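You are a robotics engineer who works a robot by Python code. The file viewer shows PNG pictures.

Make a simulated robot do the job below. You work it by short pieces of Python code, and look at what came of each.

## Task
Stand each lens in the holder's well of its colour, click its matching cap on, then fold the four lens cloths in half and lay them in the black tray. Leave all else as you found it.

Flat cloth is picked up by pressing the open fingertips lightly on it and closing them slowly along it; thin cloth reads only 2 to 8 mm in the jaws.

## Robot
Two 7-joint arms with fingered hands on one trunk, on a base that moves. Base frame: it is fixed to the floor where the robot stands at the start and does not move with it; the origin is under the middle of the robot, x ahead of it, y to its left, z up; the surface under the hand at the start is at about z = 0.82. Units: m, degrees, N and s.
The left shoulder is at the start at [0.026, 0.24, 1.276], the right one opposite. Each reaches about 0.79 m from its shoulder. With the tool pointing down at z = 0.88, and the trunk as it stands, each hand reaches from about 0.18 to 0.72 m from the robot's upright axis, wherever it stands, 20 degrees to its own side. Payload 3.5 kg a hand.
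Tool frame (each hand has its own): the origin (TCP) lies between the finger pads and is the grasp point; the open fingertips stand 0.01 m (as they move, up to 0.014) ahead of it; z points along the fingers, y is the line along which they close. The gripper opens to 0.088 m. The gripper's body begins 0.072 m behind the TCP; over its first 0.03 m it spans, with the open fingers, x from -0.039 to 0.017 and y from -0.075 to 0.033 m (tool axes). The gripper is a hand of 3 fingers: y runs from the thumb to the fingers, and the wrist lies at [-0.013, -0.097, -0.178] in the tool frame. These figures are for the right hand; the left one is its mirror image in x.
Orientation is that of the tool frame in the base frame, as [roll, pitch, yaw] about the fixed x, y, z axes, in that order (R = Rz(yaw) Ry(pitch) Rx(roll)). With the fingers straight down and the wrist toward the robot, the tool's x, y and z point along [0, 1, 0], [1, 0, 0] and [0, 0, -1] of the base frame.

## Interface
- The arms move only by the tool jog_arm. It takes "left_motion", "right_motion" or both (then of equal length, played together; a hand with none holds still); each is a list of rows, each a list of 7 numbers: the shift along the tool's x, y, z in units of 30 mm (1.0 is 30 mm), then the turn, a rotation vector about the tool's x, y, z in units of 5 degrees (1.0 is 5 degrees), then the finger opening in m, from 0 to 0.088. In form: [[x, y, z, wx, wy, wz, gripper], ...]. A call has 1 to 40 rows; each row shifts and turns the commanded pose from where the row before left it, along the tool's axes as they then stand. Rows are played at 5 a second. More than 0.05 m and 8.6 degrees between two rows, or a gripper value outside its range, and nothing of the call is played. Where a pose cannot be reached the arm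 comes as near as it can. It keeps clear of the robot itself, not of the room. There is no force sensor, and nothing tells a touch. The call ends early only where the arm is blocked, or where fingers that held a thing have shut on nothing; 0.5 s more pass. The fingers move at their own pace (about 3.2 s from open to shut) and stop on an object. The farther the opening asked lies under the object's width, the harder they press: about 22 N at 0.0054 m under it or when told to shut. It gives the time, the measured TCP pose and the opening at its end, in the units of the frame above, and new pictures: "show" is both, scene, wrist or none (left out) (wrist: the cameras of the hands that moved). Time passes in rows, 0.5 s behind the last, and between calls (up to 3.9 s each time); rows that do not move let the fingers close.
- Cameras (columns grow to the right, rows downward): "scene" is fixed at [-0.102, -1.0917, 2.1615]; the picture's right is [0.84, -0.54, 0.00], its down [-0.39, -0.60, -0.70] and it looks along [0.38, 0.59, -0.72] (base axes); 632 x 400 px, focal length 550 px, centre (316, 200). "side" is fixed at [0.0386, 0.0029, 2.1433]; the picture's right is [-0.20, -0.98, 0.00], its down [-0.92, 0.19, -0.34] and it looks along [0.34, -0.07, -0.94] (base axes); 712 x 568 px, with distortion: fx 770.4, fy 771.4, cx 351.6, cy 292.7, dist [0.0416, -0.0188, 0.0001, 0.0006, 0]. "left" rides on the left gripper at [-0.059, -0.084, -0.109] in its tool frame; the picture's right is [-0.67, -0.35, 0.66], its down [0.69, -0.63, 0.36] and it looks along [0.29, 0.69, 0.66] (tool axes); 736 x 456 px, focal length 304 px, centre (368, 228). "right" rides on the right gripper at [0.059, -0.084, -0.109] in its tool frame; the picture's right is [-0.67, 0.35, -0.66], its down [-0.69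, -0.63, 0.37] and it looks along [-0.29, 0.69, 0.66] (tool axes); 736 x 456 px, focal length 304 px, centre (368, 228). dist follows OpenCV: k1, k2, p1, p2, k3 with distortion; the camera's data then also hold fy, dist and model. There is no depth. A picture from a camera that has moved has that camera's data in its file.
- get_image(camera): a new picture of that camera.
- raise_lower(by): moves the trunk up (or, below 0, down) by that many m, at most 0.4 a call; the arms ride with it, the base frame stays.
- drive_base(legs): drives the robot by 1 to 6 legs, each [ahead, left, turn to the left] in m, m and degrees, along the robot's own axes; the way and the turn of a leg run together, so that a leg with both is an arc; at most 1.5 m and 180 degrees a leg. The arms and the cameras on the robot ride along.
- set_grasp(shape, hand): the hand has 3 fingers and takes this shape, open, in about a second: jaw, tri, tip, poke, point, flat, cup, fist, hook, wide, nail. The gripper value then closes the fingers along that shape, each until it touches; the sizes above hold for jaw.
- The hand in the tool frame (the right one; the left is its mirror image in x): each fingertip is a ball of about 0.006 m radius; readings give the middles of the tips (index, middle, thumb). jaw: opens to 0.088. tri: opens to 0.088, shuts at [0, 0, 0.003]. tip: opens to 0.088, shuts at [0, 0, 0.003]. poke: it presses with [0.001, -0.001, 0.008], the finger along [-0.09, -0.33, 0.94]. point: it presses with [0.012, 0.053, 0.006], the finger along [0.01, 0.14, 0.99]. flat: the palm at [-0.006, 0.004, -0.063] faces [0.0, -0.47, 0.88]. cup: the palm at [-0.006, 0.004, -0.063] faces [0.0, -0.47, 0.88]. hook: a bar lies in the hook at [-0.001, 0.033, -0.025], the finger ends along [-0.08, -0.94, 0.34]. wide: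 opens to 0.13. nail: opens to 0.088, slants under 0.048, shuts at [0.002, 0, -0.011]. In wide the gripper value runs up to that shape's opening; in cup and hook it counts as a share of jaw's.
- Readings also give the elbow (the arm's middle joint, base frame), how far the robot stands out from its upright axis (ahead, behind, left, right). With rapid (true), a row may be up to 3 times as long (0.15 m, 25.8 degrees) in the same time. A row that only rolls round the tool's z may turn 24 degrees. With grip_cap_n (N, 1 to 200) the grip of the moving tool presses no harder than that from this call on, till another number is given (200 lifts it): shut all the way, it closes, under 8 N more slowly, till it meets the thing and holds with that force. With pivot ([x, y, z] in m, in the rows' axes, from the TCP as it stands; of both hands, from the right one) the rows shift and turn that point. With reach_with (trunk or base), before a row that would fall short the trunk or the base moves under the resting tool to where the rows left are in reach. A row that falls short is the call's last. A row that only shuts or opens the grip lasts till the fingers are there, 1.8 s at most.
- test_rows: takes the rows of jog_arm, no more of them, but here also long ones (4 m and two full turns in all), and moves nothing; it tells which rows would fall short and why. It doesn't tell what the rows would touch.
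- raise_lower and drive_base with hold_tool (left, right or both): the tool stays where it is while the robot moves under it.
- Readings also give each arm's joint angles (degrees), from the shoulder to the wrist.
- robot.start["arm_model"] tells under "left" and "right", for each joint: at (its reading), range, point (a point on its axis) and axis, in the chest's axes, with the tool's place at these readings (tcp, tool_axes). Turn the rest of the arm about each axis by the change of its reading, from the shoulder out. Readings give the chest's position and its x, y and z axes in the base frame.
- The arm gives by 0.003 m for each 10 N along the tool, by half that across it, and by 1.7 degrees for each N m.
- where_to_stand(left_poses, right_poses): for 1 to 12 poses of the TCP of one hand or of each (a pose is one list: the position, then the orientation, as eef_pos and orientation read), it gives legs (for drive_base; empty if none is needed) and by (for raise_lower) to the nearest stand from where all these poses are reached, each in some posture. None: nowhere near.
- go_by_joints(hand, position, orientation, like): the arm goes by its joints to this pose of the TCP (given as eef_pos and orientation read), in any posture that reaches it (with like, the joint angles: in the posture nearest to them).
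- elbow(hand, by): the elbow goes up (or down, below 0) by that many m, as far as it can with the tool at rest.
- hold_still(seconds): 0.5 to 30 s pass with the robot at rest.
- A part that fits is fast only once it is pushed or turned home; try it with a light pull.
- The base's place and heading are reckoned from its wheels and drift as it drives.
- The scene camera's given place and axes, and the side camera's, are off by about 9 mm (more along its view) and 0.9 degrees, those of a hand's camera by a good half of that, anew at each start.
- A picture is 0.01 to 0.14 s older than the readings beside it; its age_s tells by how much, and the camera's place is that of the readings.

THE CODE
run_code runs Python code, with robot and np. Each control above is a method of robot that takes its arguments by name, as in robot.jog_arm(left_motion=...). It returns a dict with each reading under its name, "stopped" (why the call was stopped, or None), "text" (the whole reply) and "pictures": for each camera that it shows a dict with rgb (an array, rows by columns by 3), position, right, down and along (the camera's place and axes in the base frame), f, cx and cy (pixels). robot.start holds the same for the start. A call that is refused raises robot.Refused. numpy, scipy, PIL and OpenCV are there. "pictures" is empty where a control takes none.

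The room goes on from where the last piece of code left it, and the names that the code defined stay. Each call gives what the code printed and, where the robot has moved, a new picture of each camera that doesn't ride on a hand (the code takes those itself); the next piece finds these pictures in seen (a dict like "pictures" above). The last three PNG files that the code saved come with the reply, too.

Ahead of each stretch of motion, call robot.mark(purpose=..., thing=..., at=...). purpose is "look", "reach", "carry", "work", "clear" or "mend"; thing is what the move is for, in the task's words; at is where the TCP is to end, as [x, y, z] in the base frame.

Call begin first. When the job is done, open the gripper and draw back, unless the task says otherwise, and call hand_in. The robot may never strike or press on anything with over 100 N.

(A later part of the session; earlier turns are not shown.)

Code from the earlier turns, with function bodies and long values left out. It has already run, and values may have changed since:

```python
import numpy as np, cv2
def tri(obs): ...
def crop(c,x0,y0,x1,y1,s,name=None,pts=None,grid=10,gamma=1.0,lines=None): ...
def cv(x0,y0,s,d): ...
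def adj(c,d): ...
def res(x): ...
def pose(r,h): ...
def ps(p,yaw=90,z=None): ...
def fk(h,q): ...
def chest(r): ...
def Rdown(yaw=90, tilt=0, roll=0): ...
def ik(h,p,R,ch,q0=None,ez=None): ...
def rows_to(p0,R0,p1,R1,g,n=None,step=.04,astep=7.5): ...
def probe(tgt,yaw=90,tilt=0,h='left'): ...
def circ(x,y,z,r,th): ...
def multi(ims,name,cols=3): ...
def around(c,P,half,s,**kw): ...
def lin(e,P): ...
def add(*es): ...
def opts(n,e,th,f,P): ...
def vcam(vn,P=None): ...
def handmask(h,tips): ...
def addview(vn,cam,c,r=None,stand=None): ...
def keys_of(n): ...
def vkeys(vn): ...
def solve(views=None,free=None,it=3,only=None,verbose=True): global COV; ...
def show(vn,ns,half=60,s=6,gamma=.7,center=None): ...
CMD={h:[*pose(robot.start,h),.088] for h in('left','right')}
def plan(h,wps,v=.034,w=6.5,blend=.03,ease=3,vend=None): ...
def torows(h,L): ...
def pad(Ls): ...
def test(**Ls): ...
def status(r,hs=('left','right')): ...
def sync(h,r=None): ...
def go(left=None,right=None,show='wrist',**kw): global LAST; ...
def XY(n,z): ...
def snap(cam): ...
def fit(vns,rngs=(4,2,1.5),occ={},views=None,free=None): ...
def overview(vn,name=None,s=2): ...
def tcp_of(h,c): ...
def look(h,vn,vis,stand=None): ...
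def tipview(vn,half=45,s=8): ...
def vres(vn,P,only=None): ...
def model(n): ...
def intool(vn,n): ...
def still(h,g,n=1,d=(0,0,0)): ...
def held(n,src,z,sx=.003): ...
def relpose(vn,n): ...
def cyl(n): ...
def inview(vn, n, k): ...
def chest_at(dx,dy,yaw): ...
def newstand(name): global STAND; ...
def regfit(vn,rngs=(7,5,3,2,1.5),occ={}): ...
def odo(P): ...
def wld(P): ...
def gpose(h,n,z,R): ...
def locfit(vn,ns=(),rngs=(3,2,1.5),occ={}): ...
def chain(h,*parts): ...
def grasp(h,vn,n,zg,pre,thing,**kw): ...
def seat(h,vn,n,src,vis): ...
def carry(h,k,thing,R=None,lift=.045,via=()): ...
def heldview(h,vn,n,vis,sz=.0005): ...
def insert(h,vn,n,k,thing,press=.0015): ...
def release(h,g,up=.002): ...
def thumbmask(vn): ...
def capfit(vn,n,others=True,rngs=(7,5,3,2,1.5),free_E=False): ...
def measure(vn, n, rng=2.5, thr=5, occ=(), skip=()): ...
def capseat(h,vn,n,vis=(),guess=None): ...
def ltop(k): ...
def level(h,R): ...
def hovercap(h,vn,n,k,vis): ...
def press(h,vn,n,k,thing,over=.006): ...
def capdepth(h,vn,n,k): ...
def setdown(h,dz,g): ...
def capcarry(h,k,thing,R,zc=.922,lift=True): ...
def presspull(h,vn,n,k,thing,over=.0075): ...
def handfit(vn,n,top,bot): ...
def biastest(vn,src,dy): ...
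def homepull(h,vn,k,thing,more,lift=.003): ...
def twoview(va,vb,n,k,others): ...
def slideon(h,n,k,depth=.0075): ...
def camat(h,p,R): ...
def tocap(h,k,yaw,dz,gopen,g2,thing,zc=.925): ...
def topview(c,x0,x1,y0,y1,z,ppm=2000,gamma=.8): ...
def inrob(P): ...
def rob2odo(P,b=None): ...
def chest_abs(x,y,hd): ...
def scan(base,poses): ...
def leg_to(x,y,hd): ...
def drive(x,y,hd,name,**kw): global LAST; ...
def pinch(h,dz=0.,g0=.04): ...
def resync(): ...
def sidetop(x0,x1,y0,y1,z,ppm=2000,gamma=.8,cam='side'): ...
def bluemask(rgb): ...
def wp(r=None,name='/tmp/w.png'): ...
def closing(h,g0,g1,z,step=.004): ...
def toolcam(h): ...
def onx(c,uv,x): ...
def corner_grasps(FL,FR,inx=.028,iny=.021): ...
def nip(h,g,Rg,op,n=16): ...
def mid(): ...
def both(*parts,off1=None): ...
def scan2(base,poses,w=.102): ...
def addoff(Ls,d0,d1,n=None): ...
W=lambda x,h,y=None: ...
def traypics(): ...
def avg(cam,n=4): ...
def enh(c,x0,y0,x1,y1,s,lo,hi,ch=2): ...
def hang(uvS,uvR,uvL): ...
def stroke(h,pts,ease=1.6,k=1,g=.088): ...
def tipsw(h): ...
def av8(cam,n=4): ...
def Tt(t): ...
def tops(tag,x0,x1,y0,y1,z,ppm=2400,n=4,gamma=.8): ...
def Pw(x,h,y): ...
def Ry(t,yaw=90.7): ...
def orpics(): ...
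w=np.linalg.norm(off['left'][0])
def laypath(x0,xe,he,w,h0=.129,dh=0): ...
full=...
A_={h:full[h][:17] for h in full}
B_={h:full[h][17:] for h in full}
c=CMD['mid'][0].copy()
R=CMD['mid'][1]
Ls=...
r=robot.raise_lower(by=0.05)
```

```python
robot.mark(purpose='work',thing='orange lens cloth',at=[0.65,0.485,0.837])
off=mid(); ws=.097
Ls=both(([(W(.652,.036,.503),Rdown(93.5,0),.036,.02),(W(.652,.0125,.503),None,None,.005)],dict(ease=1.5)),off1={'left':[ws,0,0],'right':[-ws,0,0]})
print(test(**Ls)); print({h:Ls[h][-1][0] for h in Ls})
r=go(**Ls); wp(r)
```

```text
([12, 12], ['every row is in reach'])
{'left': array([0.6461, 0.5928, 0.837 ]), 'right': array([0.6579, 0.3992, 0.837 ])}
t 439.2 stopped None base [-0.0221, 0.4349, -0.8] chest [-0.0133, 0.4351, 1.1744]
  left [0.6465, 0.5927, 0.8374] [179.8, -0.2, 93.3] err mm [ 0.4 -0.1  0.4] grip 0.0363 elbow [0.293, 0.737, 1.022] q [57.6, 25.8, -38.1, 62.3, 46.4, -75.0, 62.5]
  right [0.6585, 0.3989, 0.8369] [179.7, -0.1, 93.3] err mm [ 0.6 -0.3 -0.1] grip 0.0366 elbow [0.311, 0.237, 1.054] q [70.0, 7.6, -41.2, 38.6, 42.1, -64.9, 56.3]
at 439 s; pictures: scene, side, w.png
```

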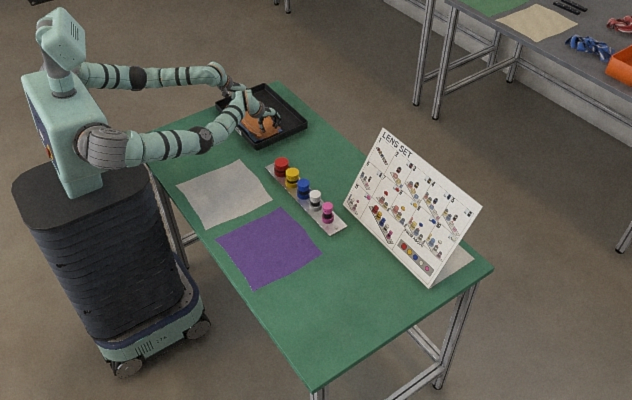

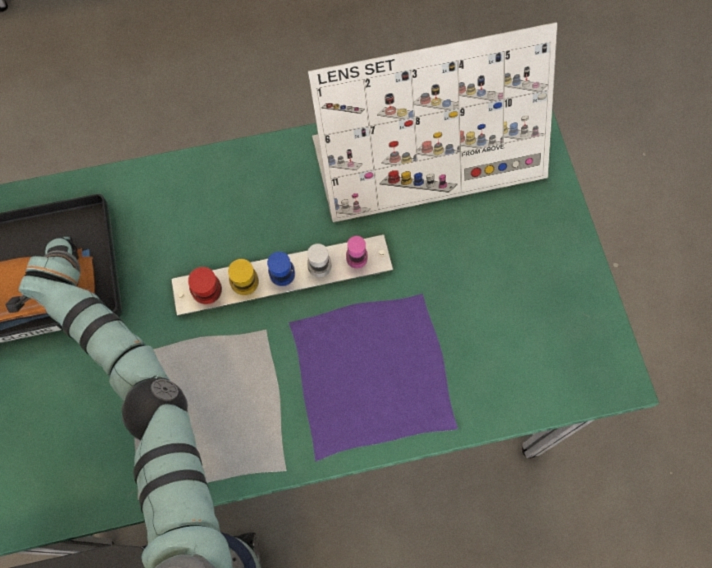

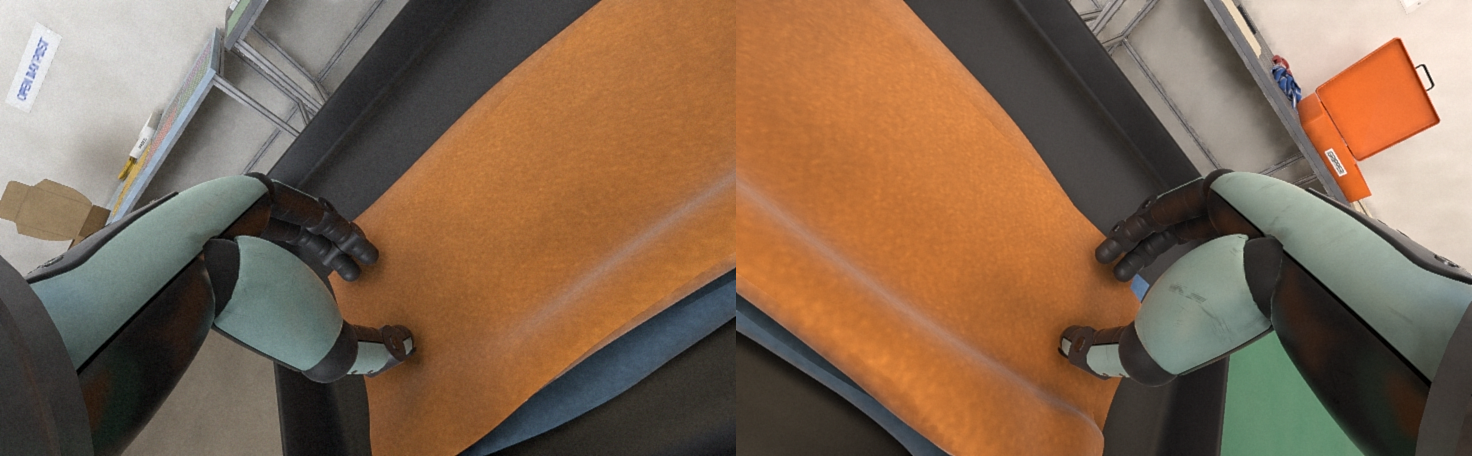

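```python
Ls=both(([(W(.652,.0108,.503),None,None,.002)],dict(ease=1)),([(W(.651,.0108,.491),Rdown(86.3,0),None,.0025)],dict(ease=1.2,w=1.5)))
print(test(**Ls))
r=go(**Ls); wp(r); traypics()
```

```text
([8, 8], ['every row is in reach'])
t 441.3 stopped None base [-0.0221, 0.4349, -0.8] chest [-0.0143, 0.4353, 1.1745]
  left [0.6578, 0.5809, 0.8362] [179.9, -0.1, 86.5] err mm [0.5 0.1 0.9] grip 0.0366 elbow [0.301, 0.726, 1.031] q [60.4, 24.3, -38.9, 55.9, 49.6, -68.4, 51.3]
  right [0.6441, 0.3869, 0.8362] [179.5, -0.2, 86.4] err mm [-0.6 -0.3  0.9] grip 0.0366 elbow [0.303, 0.22, 1.036] q [65.7, 9.6, -40.4, 48.0, 38.5, -73.8, 68.6]
at 441 s; pictures: scene, side, w.png, tr.png
```

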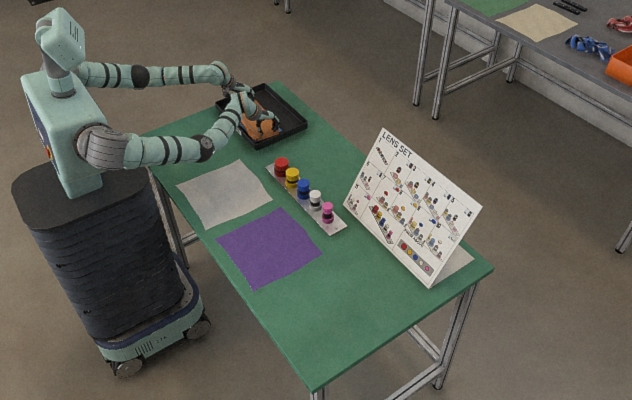

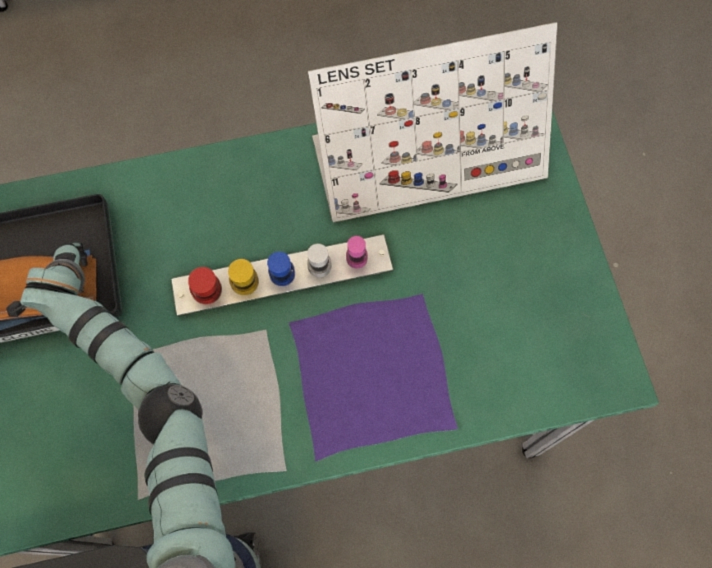

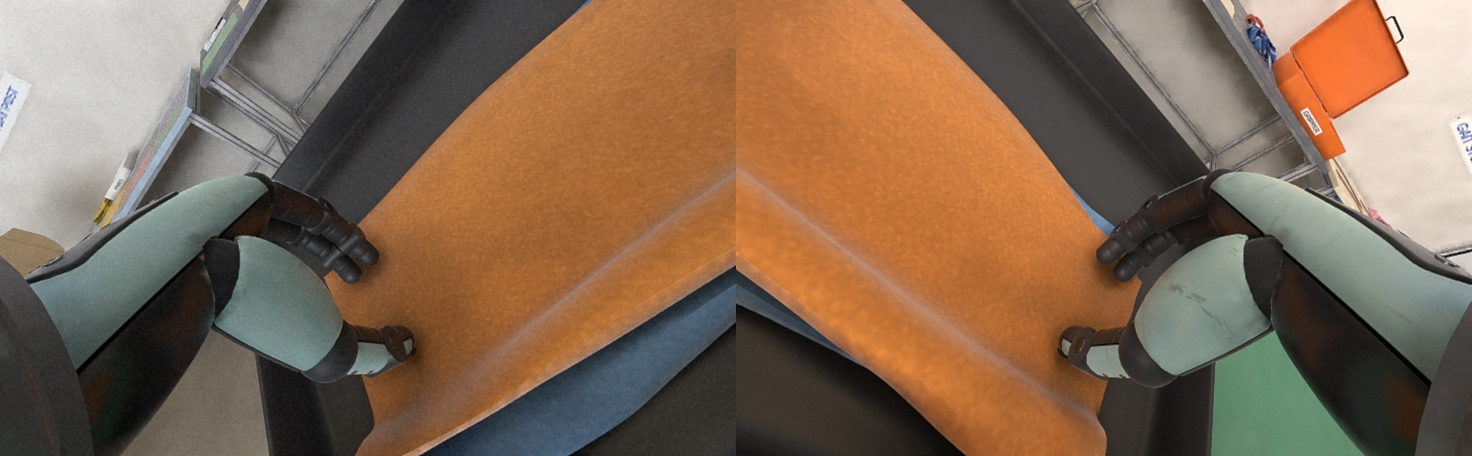

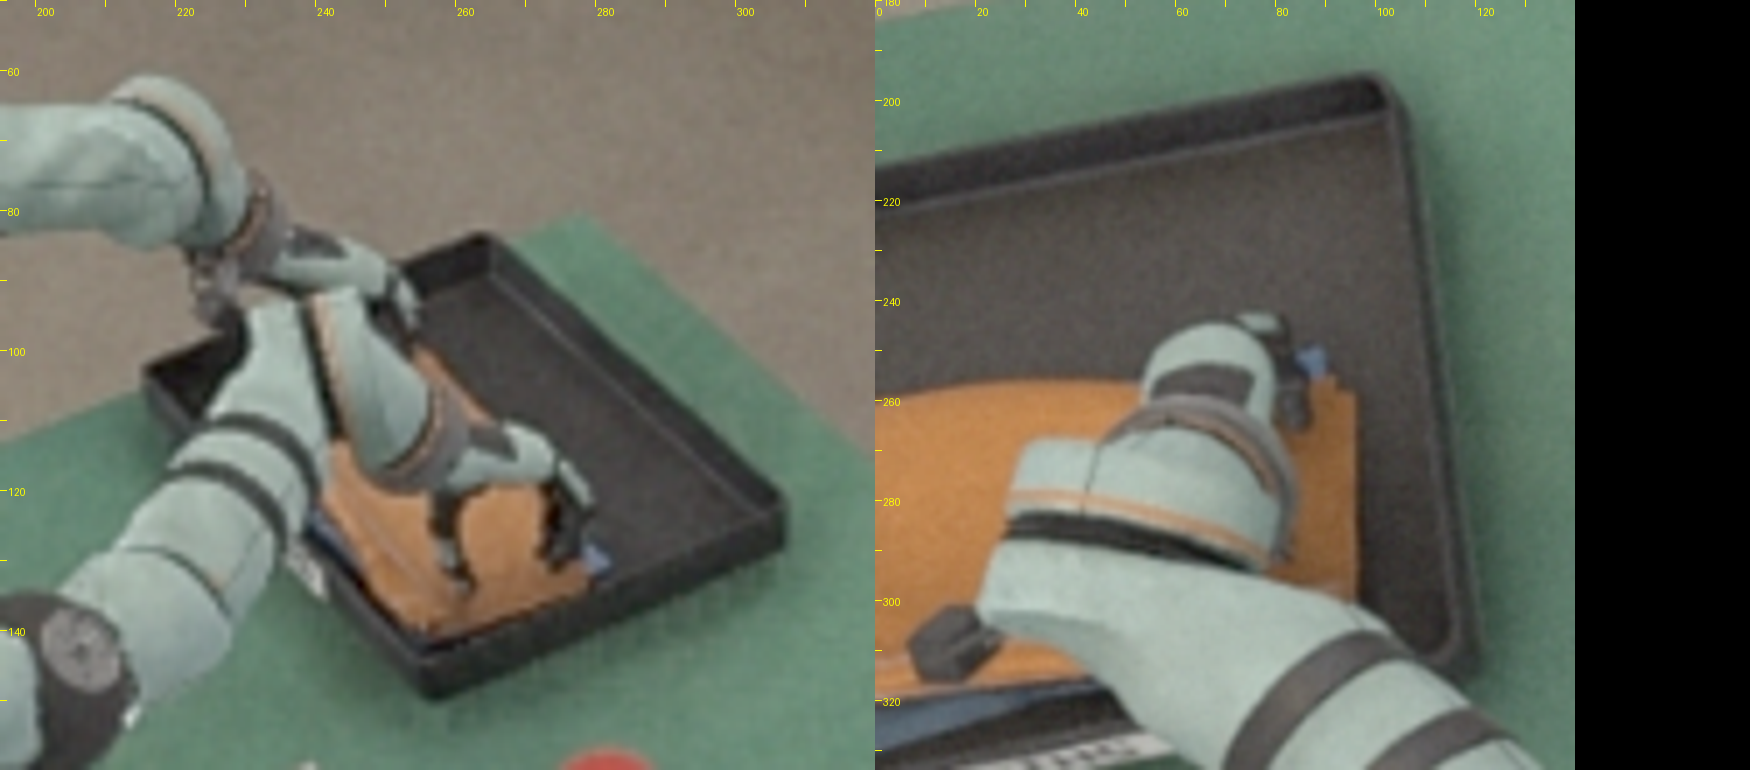

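```python
robot.mark(purpose='clear',thing='orange lens cloth',at=[0.59,0.46,0.945])
off=mid(); c=CMD['mid'][0].copy()
Ls=both(([(c+[0,0,.03],None,None,.01),(np.array([.59,.462,.945]),Rdown(89,0),.054,.025)],dict(ease=2)),off1={'left':[.101,0,0],'right':[-.101,0,0]})
print(test(**Ls))
r=go(**Ls); wp(r); traypics(); tops('o5',.54,.79,.33,.66,.833,n=1);
```

```text
([9, 9], ['every row is in reach'])
t 444.0 stopped None base [-0.0221, 0.4349, -0.8] chest [-0.0136, 0.4348, 1.1744]
  left [0.5918, 0.5627, 0.9456] [179.7, 0.3, 89.1] err mm [ 0.  -0.3  0.6] grip 0.0525 elbow [0.292, 0.766, 1.037] q [58.1, 31.7, -34.1, 88.5, 61.5, -101.8, 75.7]
  right [0.5881, 0.3611, 0.9444] [179.8, 0.1, 88.8] err mm [-0.1  0.1 -0.6] grip 0.0522 elbow [0.295, 0.161, 1.024] q [60.1, 19.1, -32.2, 83.2, 54.1, -107.8, 79.1]
o5l tcp [0.5919 0.5629 0.9455] minus cmd mm [ 0.1 -0.1  0.5] deg [-0.27 -0.39  0.08]
o5r tcp [0.5881 0.3611 0.9444] minus cmd mm [-0.2  0.1 -0.6] deg [-0.15 -0.04 -0.21]
at 444 s; pictures: scene, side, w.png, tr.png, top.png
```

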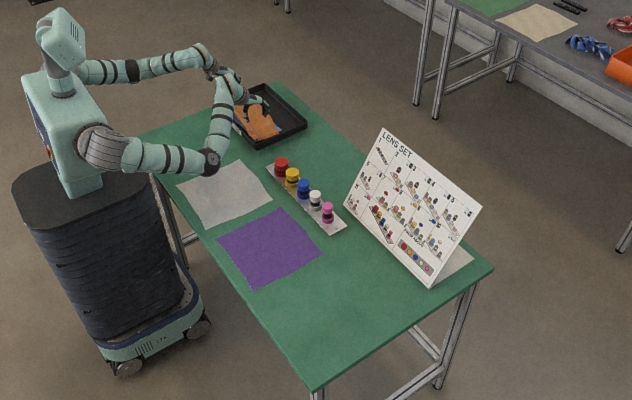

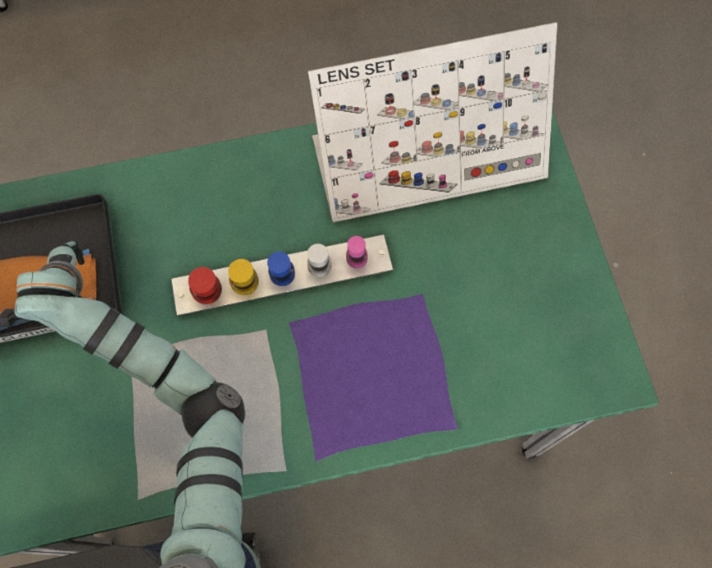

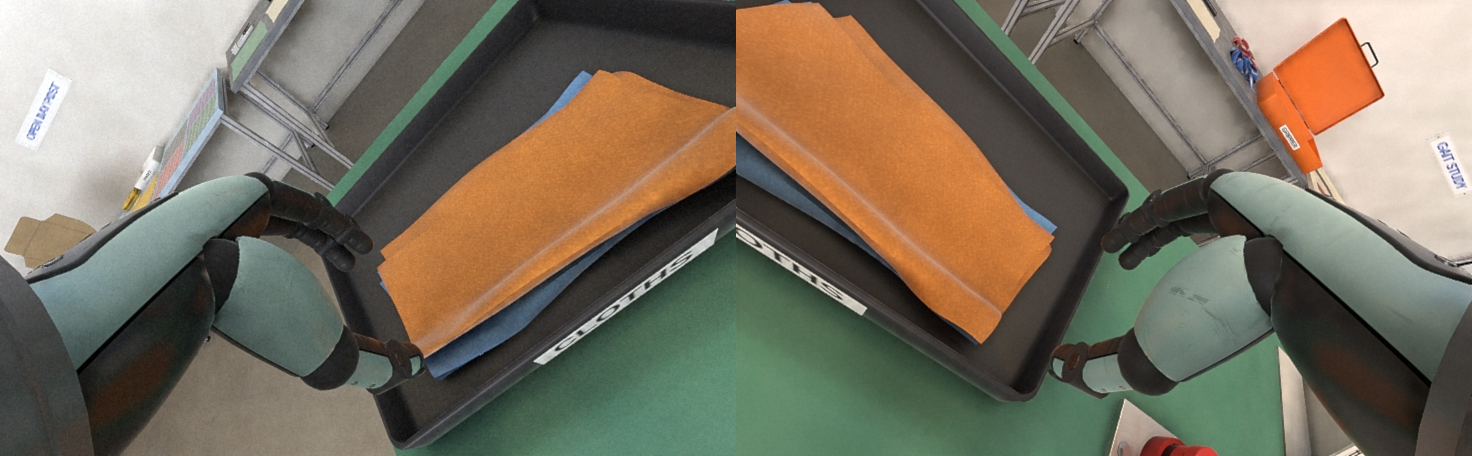

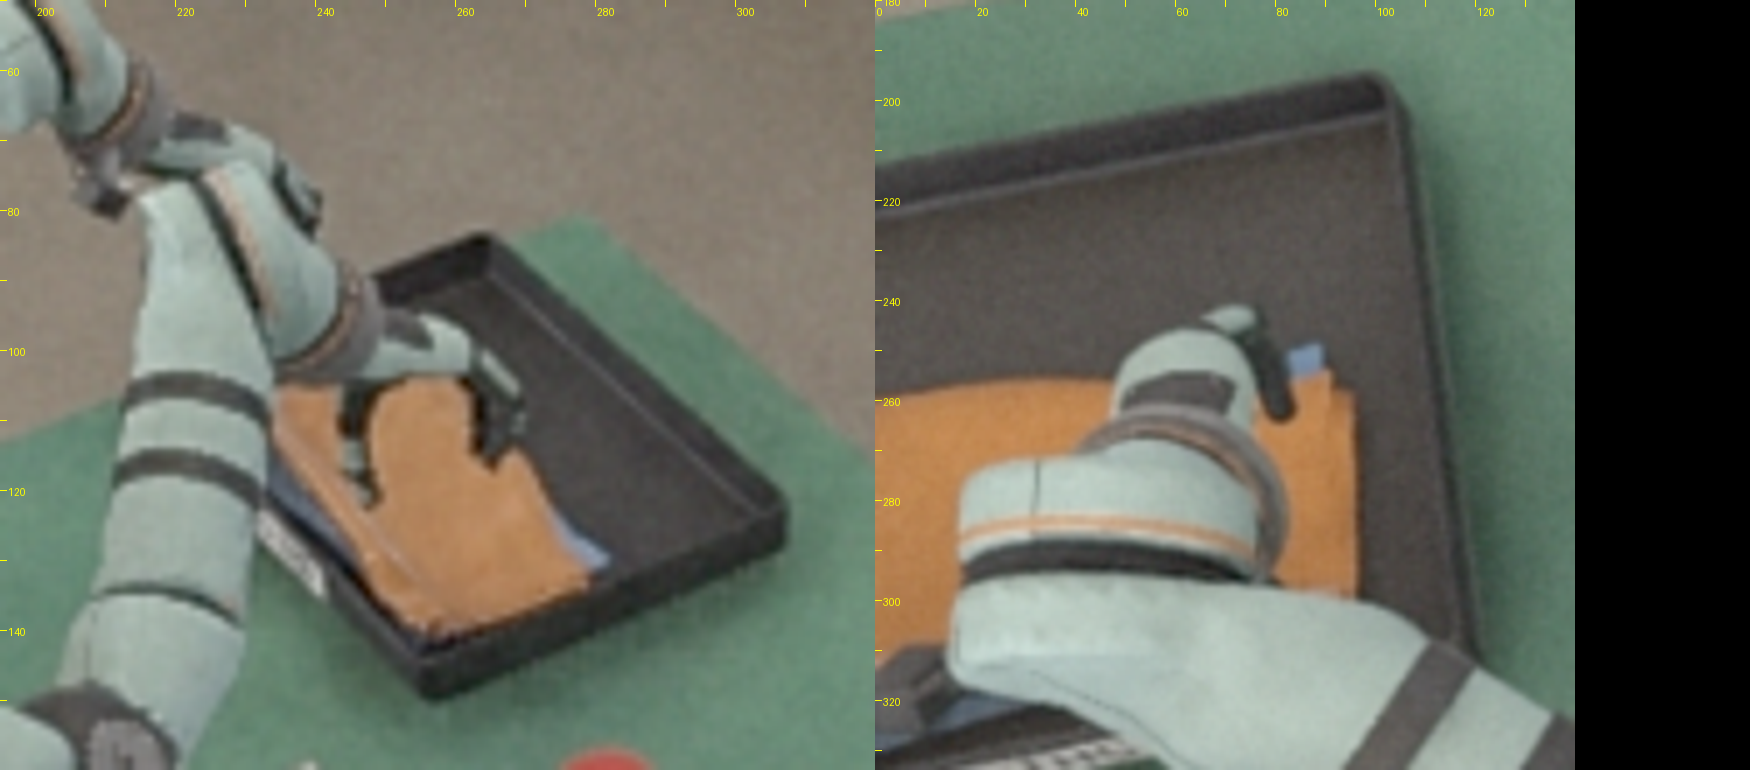

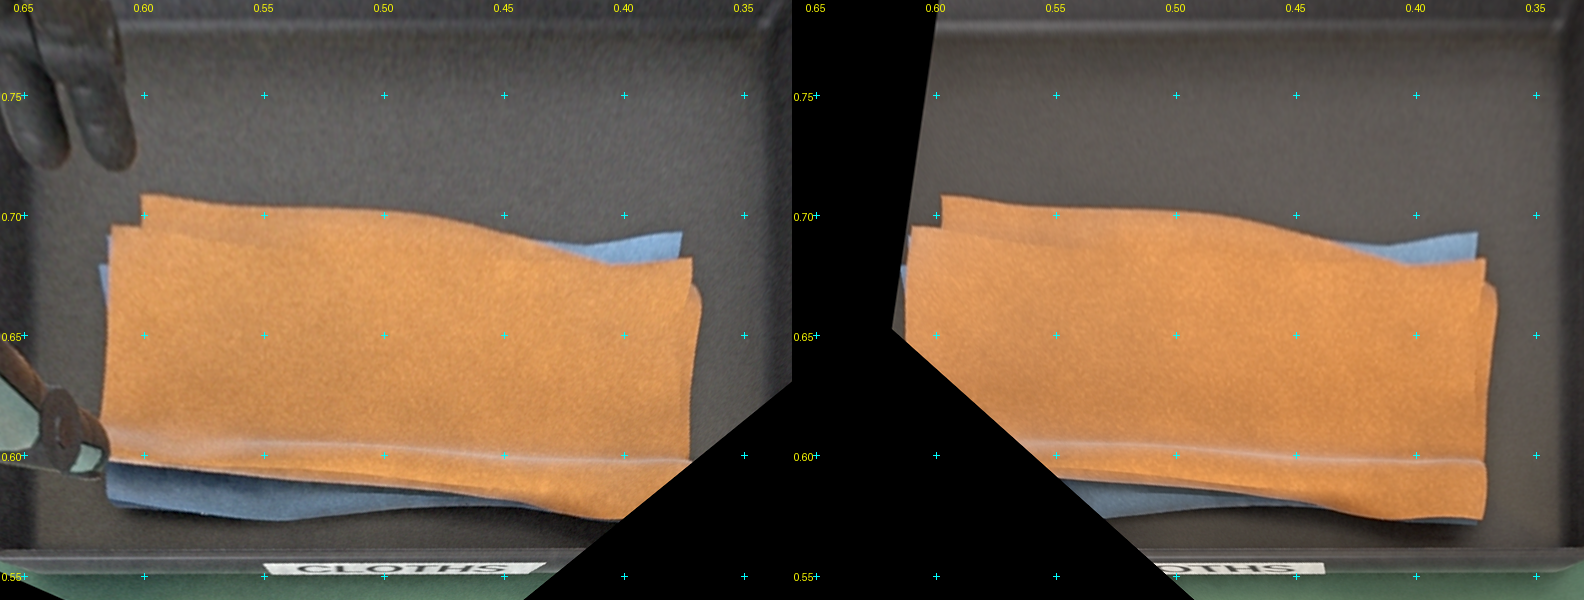

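```python
robot.mark(purpose='reach',thing='white lens cloth',at=[0.453,0.203,0.829])
r=drive(-.158,.183,0,'E')
for h in('left','right'): CMD[h][2]=.054
wp(); tops('w1',.36,.68,.02,.38,.821,ppm=2000,n=1);
```

```text
t 446.4 stopped None base [-0.1591, 0.183, -0.0] chest [-0.1512, 0.1816, 1.1744]
  left [0.453, 0.3153, 0.946] [179.7, 0.2, 89.6] err mm [0. 0. 0.] grip 0.0525 elbow [0.152, 0.517, 1.037] q [58.1, 31.7, -34.1, 88.5, 61.5, -101.9, 75.7]
  right [0.4513, 0.1136, 0.9451] [179.8, 0.1, 89.3] err mm [0. 0. 0.] grip 0.0525 elbow [0.161, -0.088, 1.025] q [60.2, 19.1, -32.2, 83.3, 54.2, -107.9, 79.2]
w1l tcp [0.4531 0.3154 0.9459] minus cmd mm [ 0.1  0.1 -0.1] deg [-0.06 -0.03  0.01]
w1r tcp [0.4513 0.1136 0.9452] minus cmd mm [-0.  -0.   0.1] deg [0.04 0.   0.02]
at 446 s; pictures: scene, side, w.png, top.png
```

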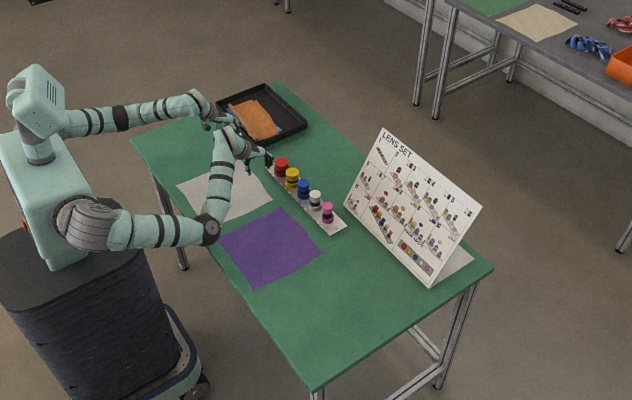

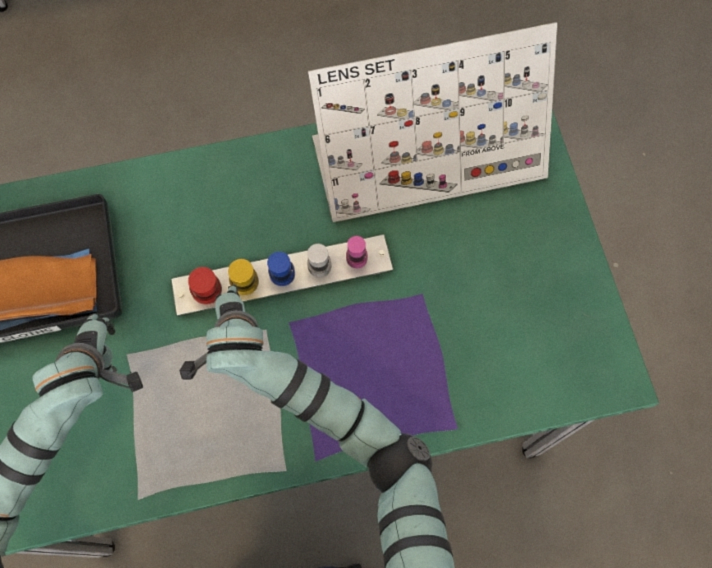

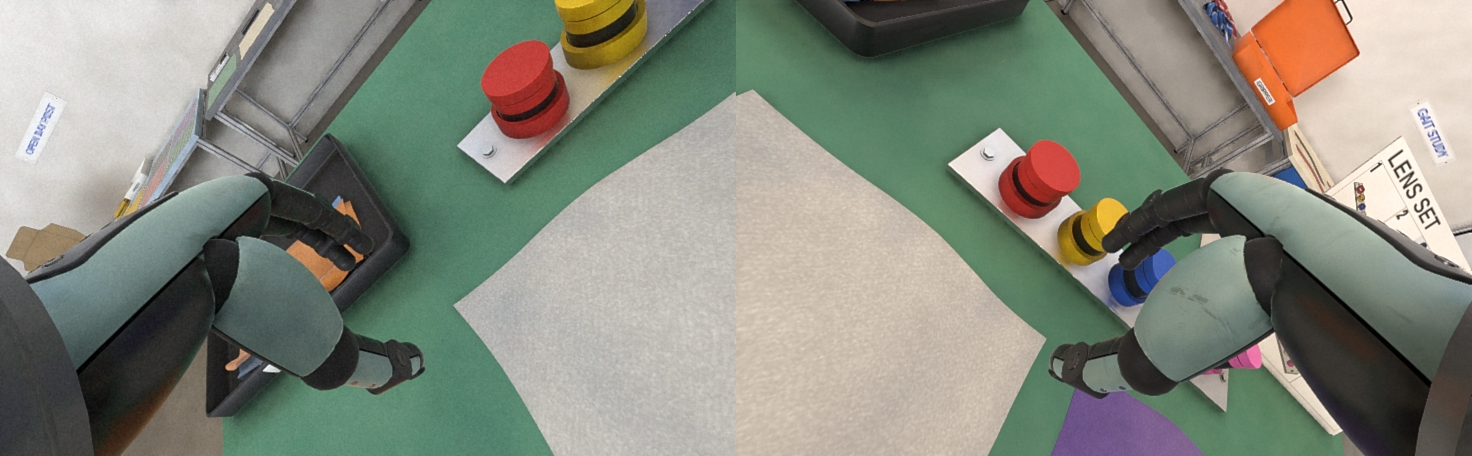

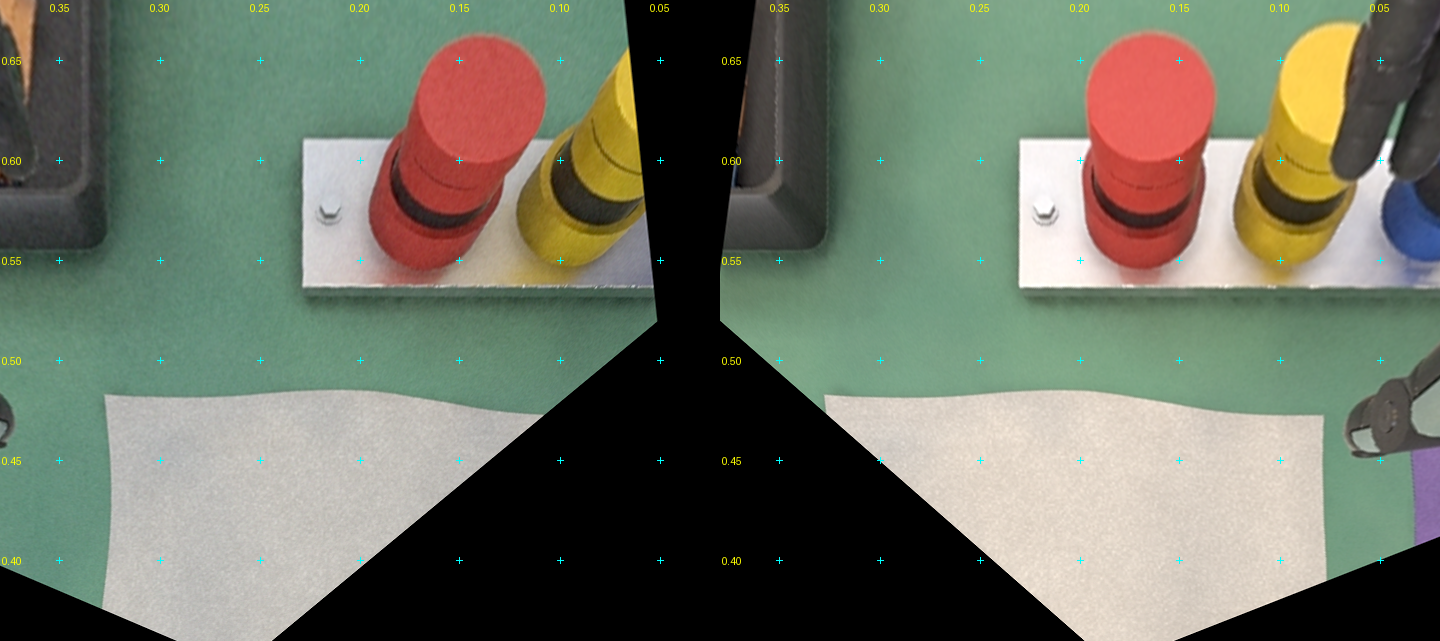

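```python
G={'left':np.array([.4555,.306]),'right':np.array([.4465,.0992])}; Rg=Rdown(87.8,0); Ls={}
for h in G:
    g=odo([*G[h],.8288])
    Ls[h]=chain(h,([(g+[0,0,.04],Rg,.056,.026),(g+[0,0,.01],None,None,.014),(g,None,None,.005)],dict(ease=1.5)),[(g,Rg,.056)]+[(g,Rg,0)]*12)
print(test(**Ls))
r=go(**Ls,grip_cap_n=7); wp(r)
```

```text
([22, 22], ['every row is in reach'])
t 454.1 stopped None base [-0.159, 0.1832, -0.0] chest [-0.1521, 0.1824, 1.1744]
  left [0.4556, 0.2993, 0.83] [-179.9, 0.2, 87.6] err mm [0.1 0.3 1.2] grip 0.0026 elbow [0.134, 0.497, 0.998] q [52.1, 26.1, -40.9, 76.7, 46.7, -80.9, 67.4]
  right [0.447, 0.0927, 0.8305] [179.9, 0.2, 88.0] err mm [0.5 0.5 1.7] grip 0.0004 elbow [0.13, -0.1029, 0.985] q [51.2, 19.9, -38.3, 76.8, 41.1, -87.9, 74.0]
at 454 s; pictures: scene, side, w.png
```

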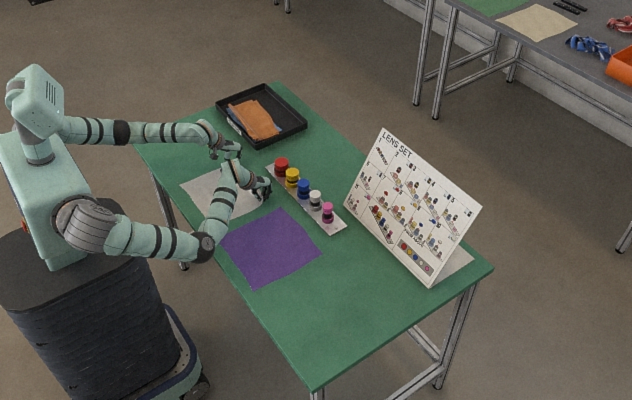

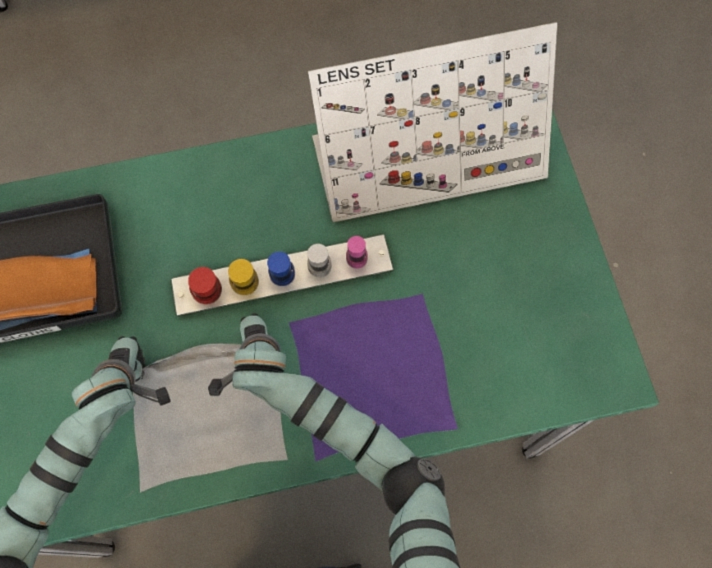

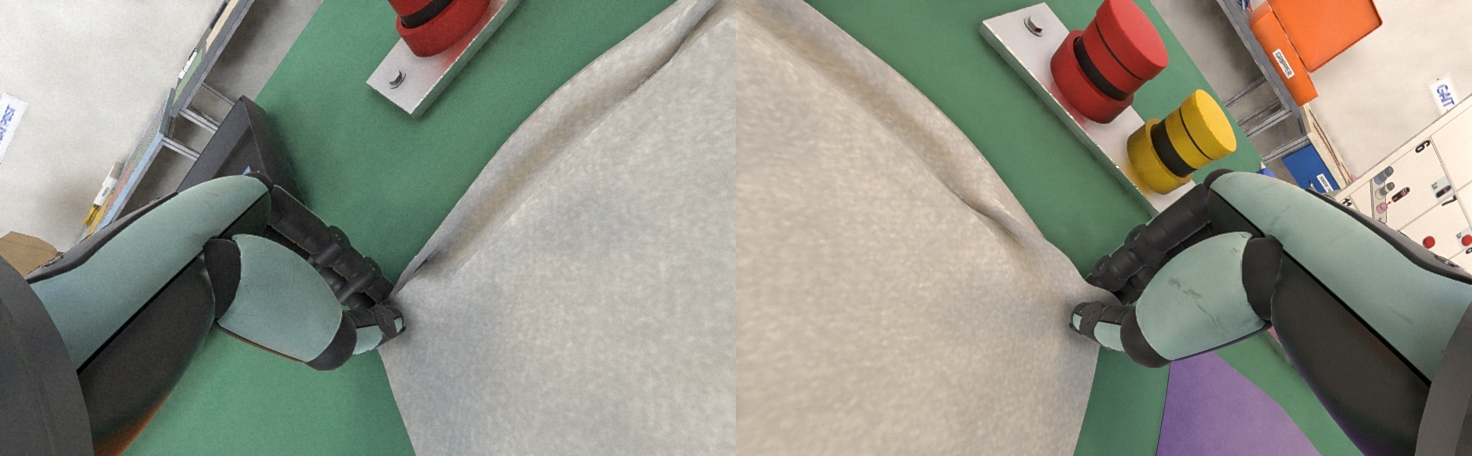

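```python
cs=snap('side'); crop(cs,110,320,310,510,6,name='/tmp/a.png')
sidetop(.18,.52,.02,.38,.821,2400).save('/tmp/b.png')
```

```text
at 454 s; pictures: a.png, b.png
```

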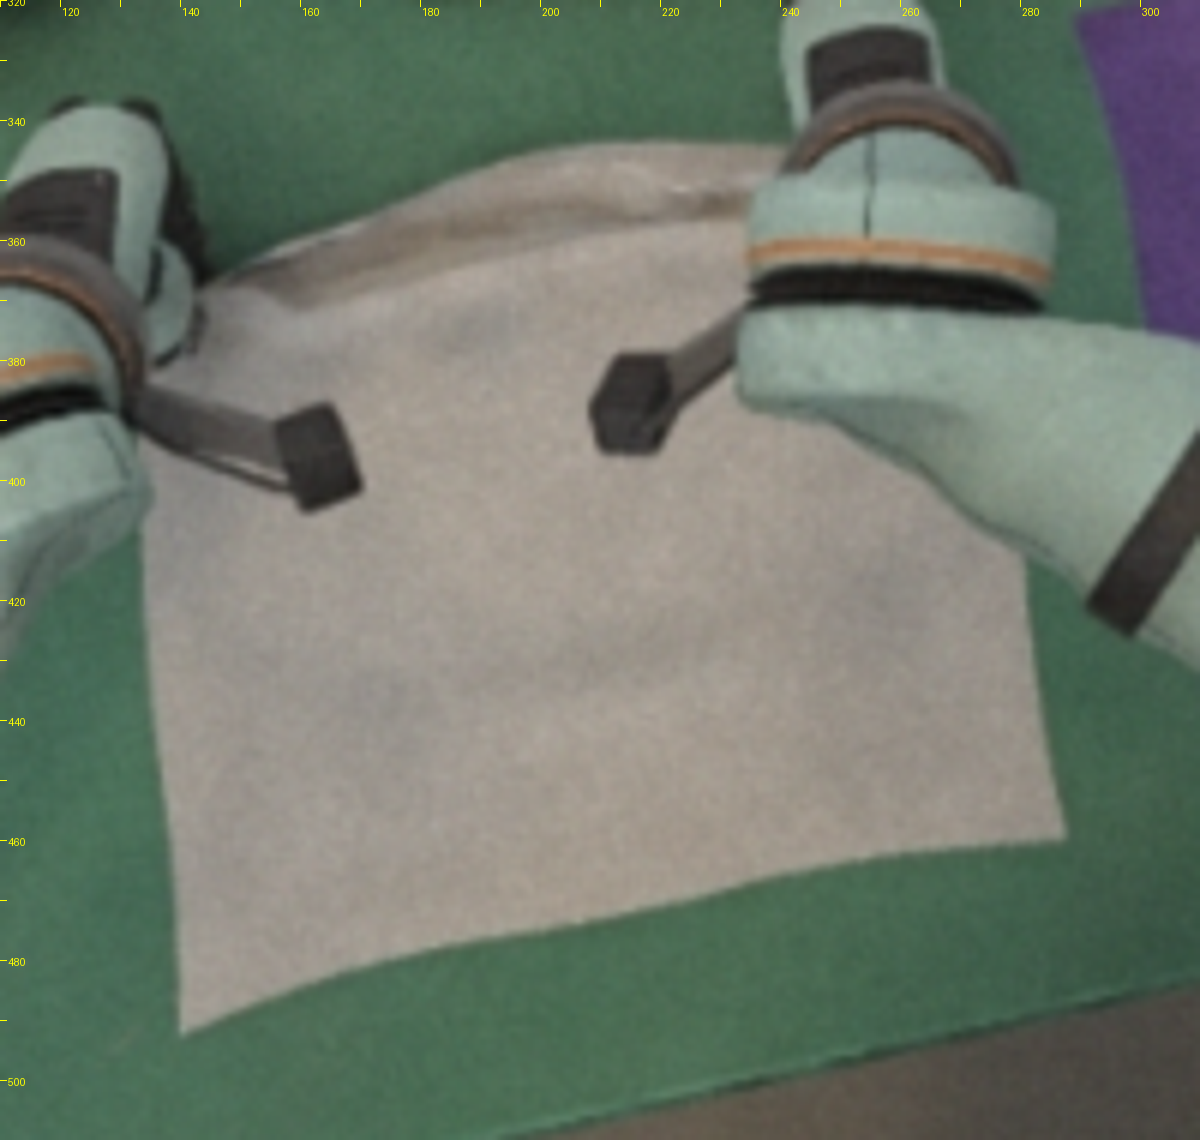

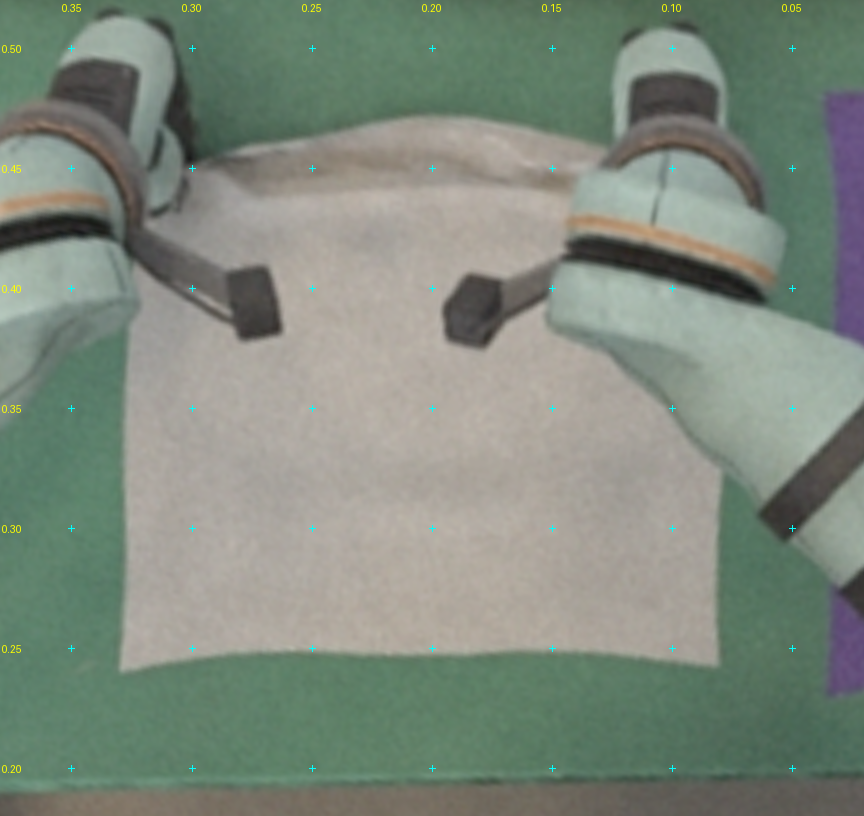

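```python
robot.mark(purpose='work',thing='white lens cloth',at=[0.25,0.198,0.844])
mid(); c=CMD['mid'][0].copy(); yc=c[1]; ye=.198; print(c)
Ls=both(([(Pw(.444,.028,yc),Ry(1,88),0,.008),(Pw(.405,.072,yc),Ry(6,89),0,.016),(Pw(.352,.100,yc+.001),Ry(12,90.5),0,.018),(Pw(.303,.080,ye),Ry(12,92),0,.017),(Pw(.269,.048,ye),Ry(10,93),0,.014),(Pw(.249,.025,ye),Ry(9,93.4),0,.009)],dict(ease=2)))
print(test(**Ls)); print({h:Ls[h][-1][0] for h in Ls})
r=go(**Ls); wp(r); cs=snap('side'); crop(cs,110,380,310,530,6,name='/tmp/a.png'); sidetop(.18,.42,.02,.38,.826,2400).save('/tmp/b.png')
```

```text
[0.451  0.1956 0.8288]
([21, 21], ['every row is in reach'])
{'left': array([0.2434, 0.3013, 0.844 ]), 'right': array([0.2546, 0.0947, 0.8439])}
t 458.8 stopped None base [-0.159, 0.1832, -0.0] chest [-0.1526, 0.1825, 1.1745]
  left [0.2432, 0.3019, 0.8439] [171.3, 0.1, 93.4] err mm [-0.2  0.6 -0.1] grip 0.0019 elbow [0.001, 0.556, 0.923] q [23.2, 32.3, -46.6, 129.7, 31.0, -113.3, 99.5]
  right [0.2545, 0.0953, 0.8434] [170.9, -0.3, 93.2] err mm [-0.1  0.6 -0.5] grip 0.0 elbow [0.013, -0.173, 0.919] q [25.5, 28.8, -47.2, 126.1, 29.7, -107.6, 91.6]
at 459 s; pictures: scene, side, w.png, a.png, b.png
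```

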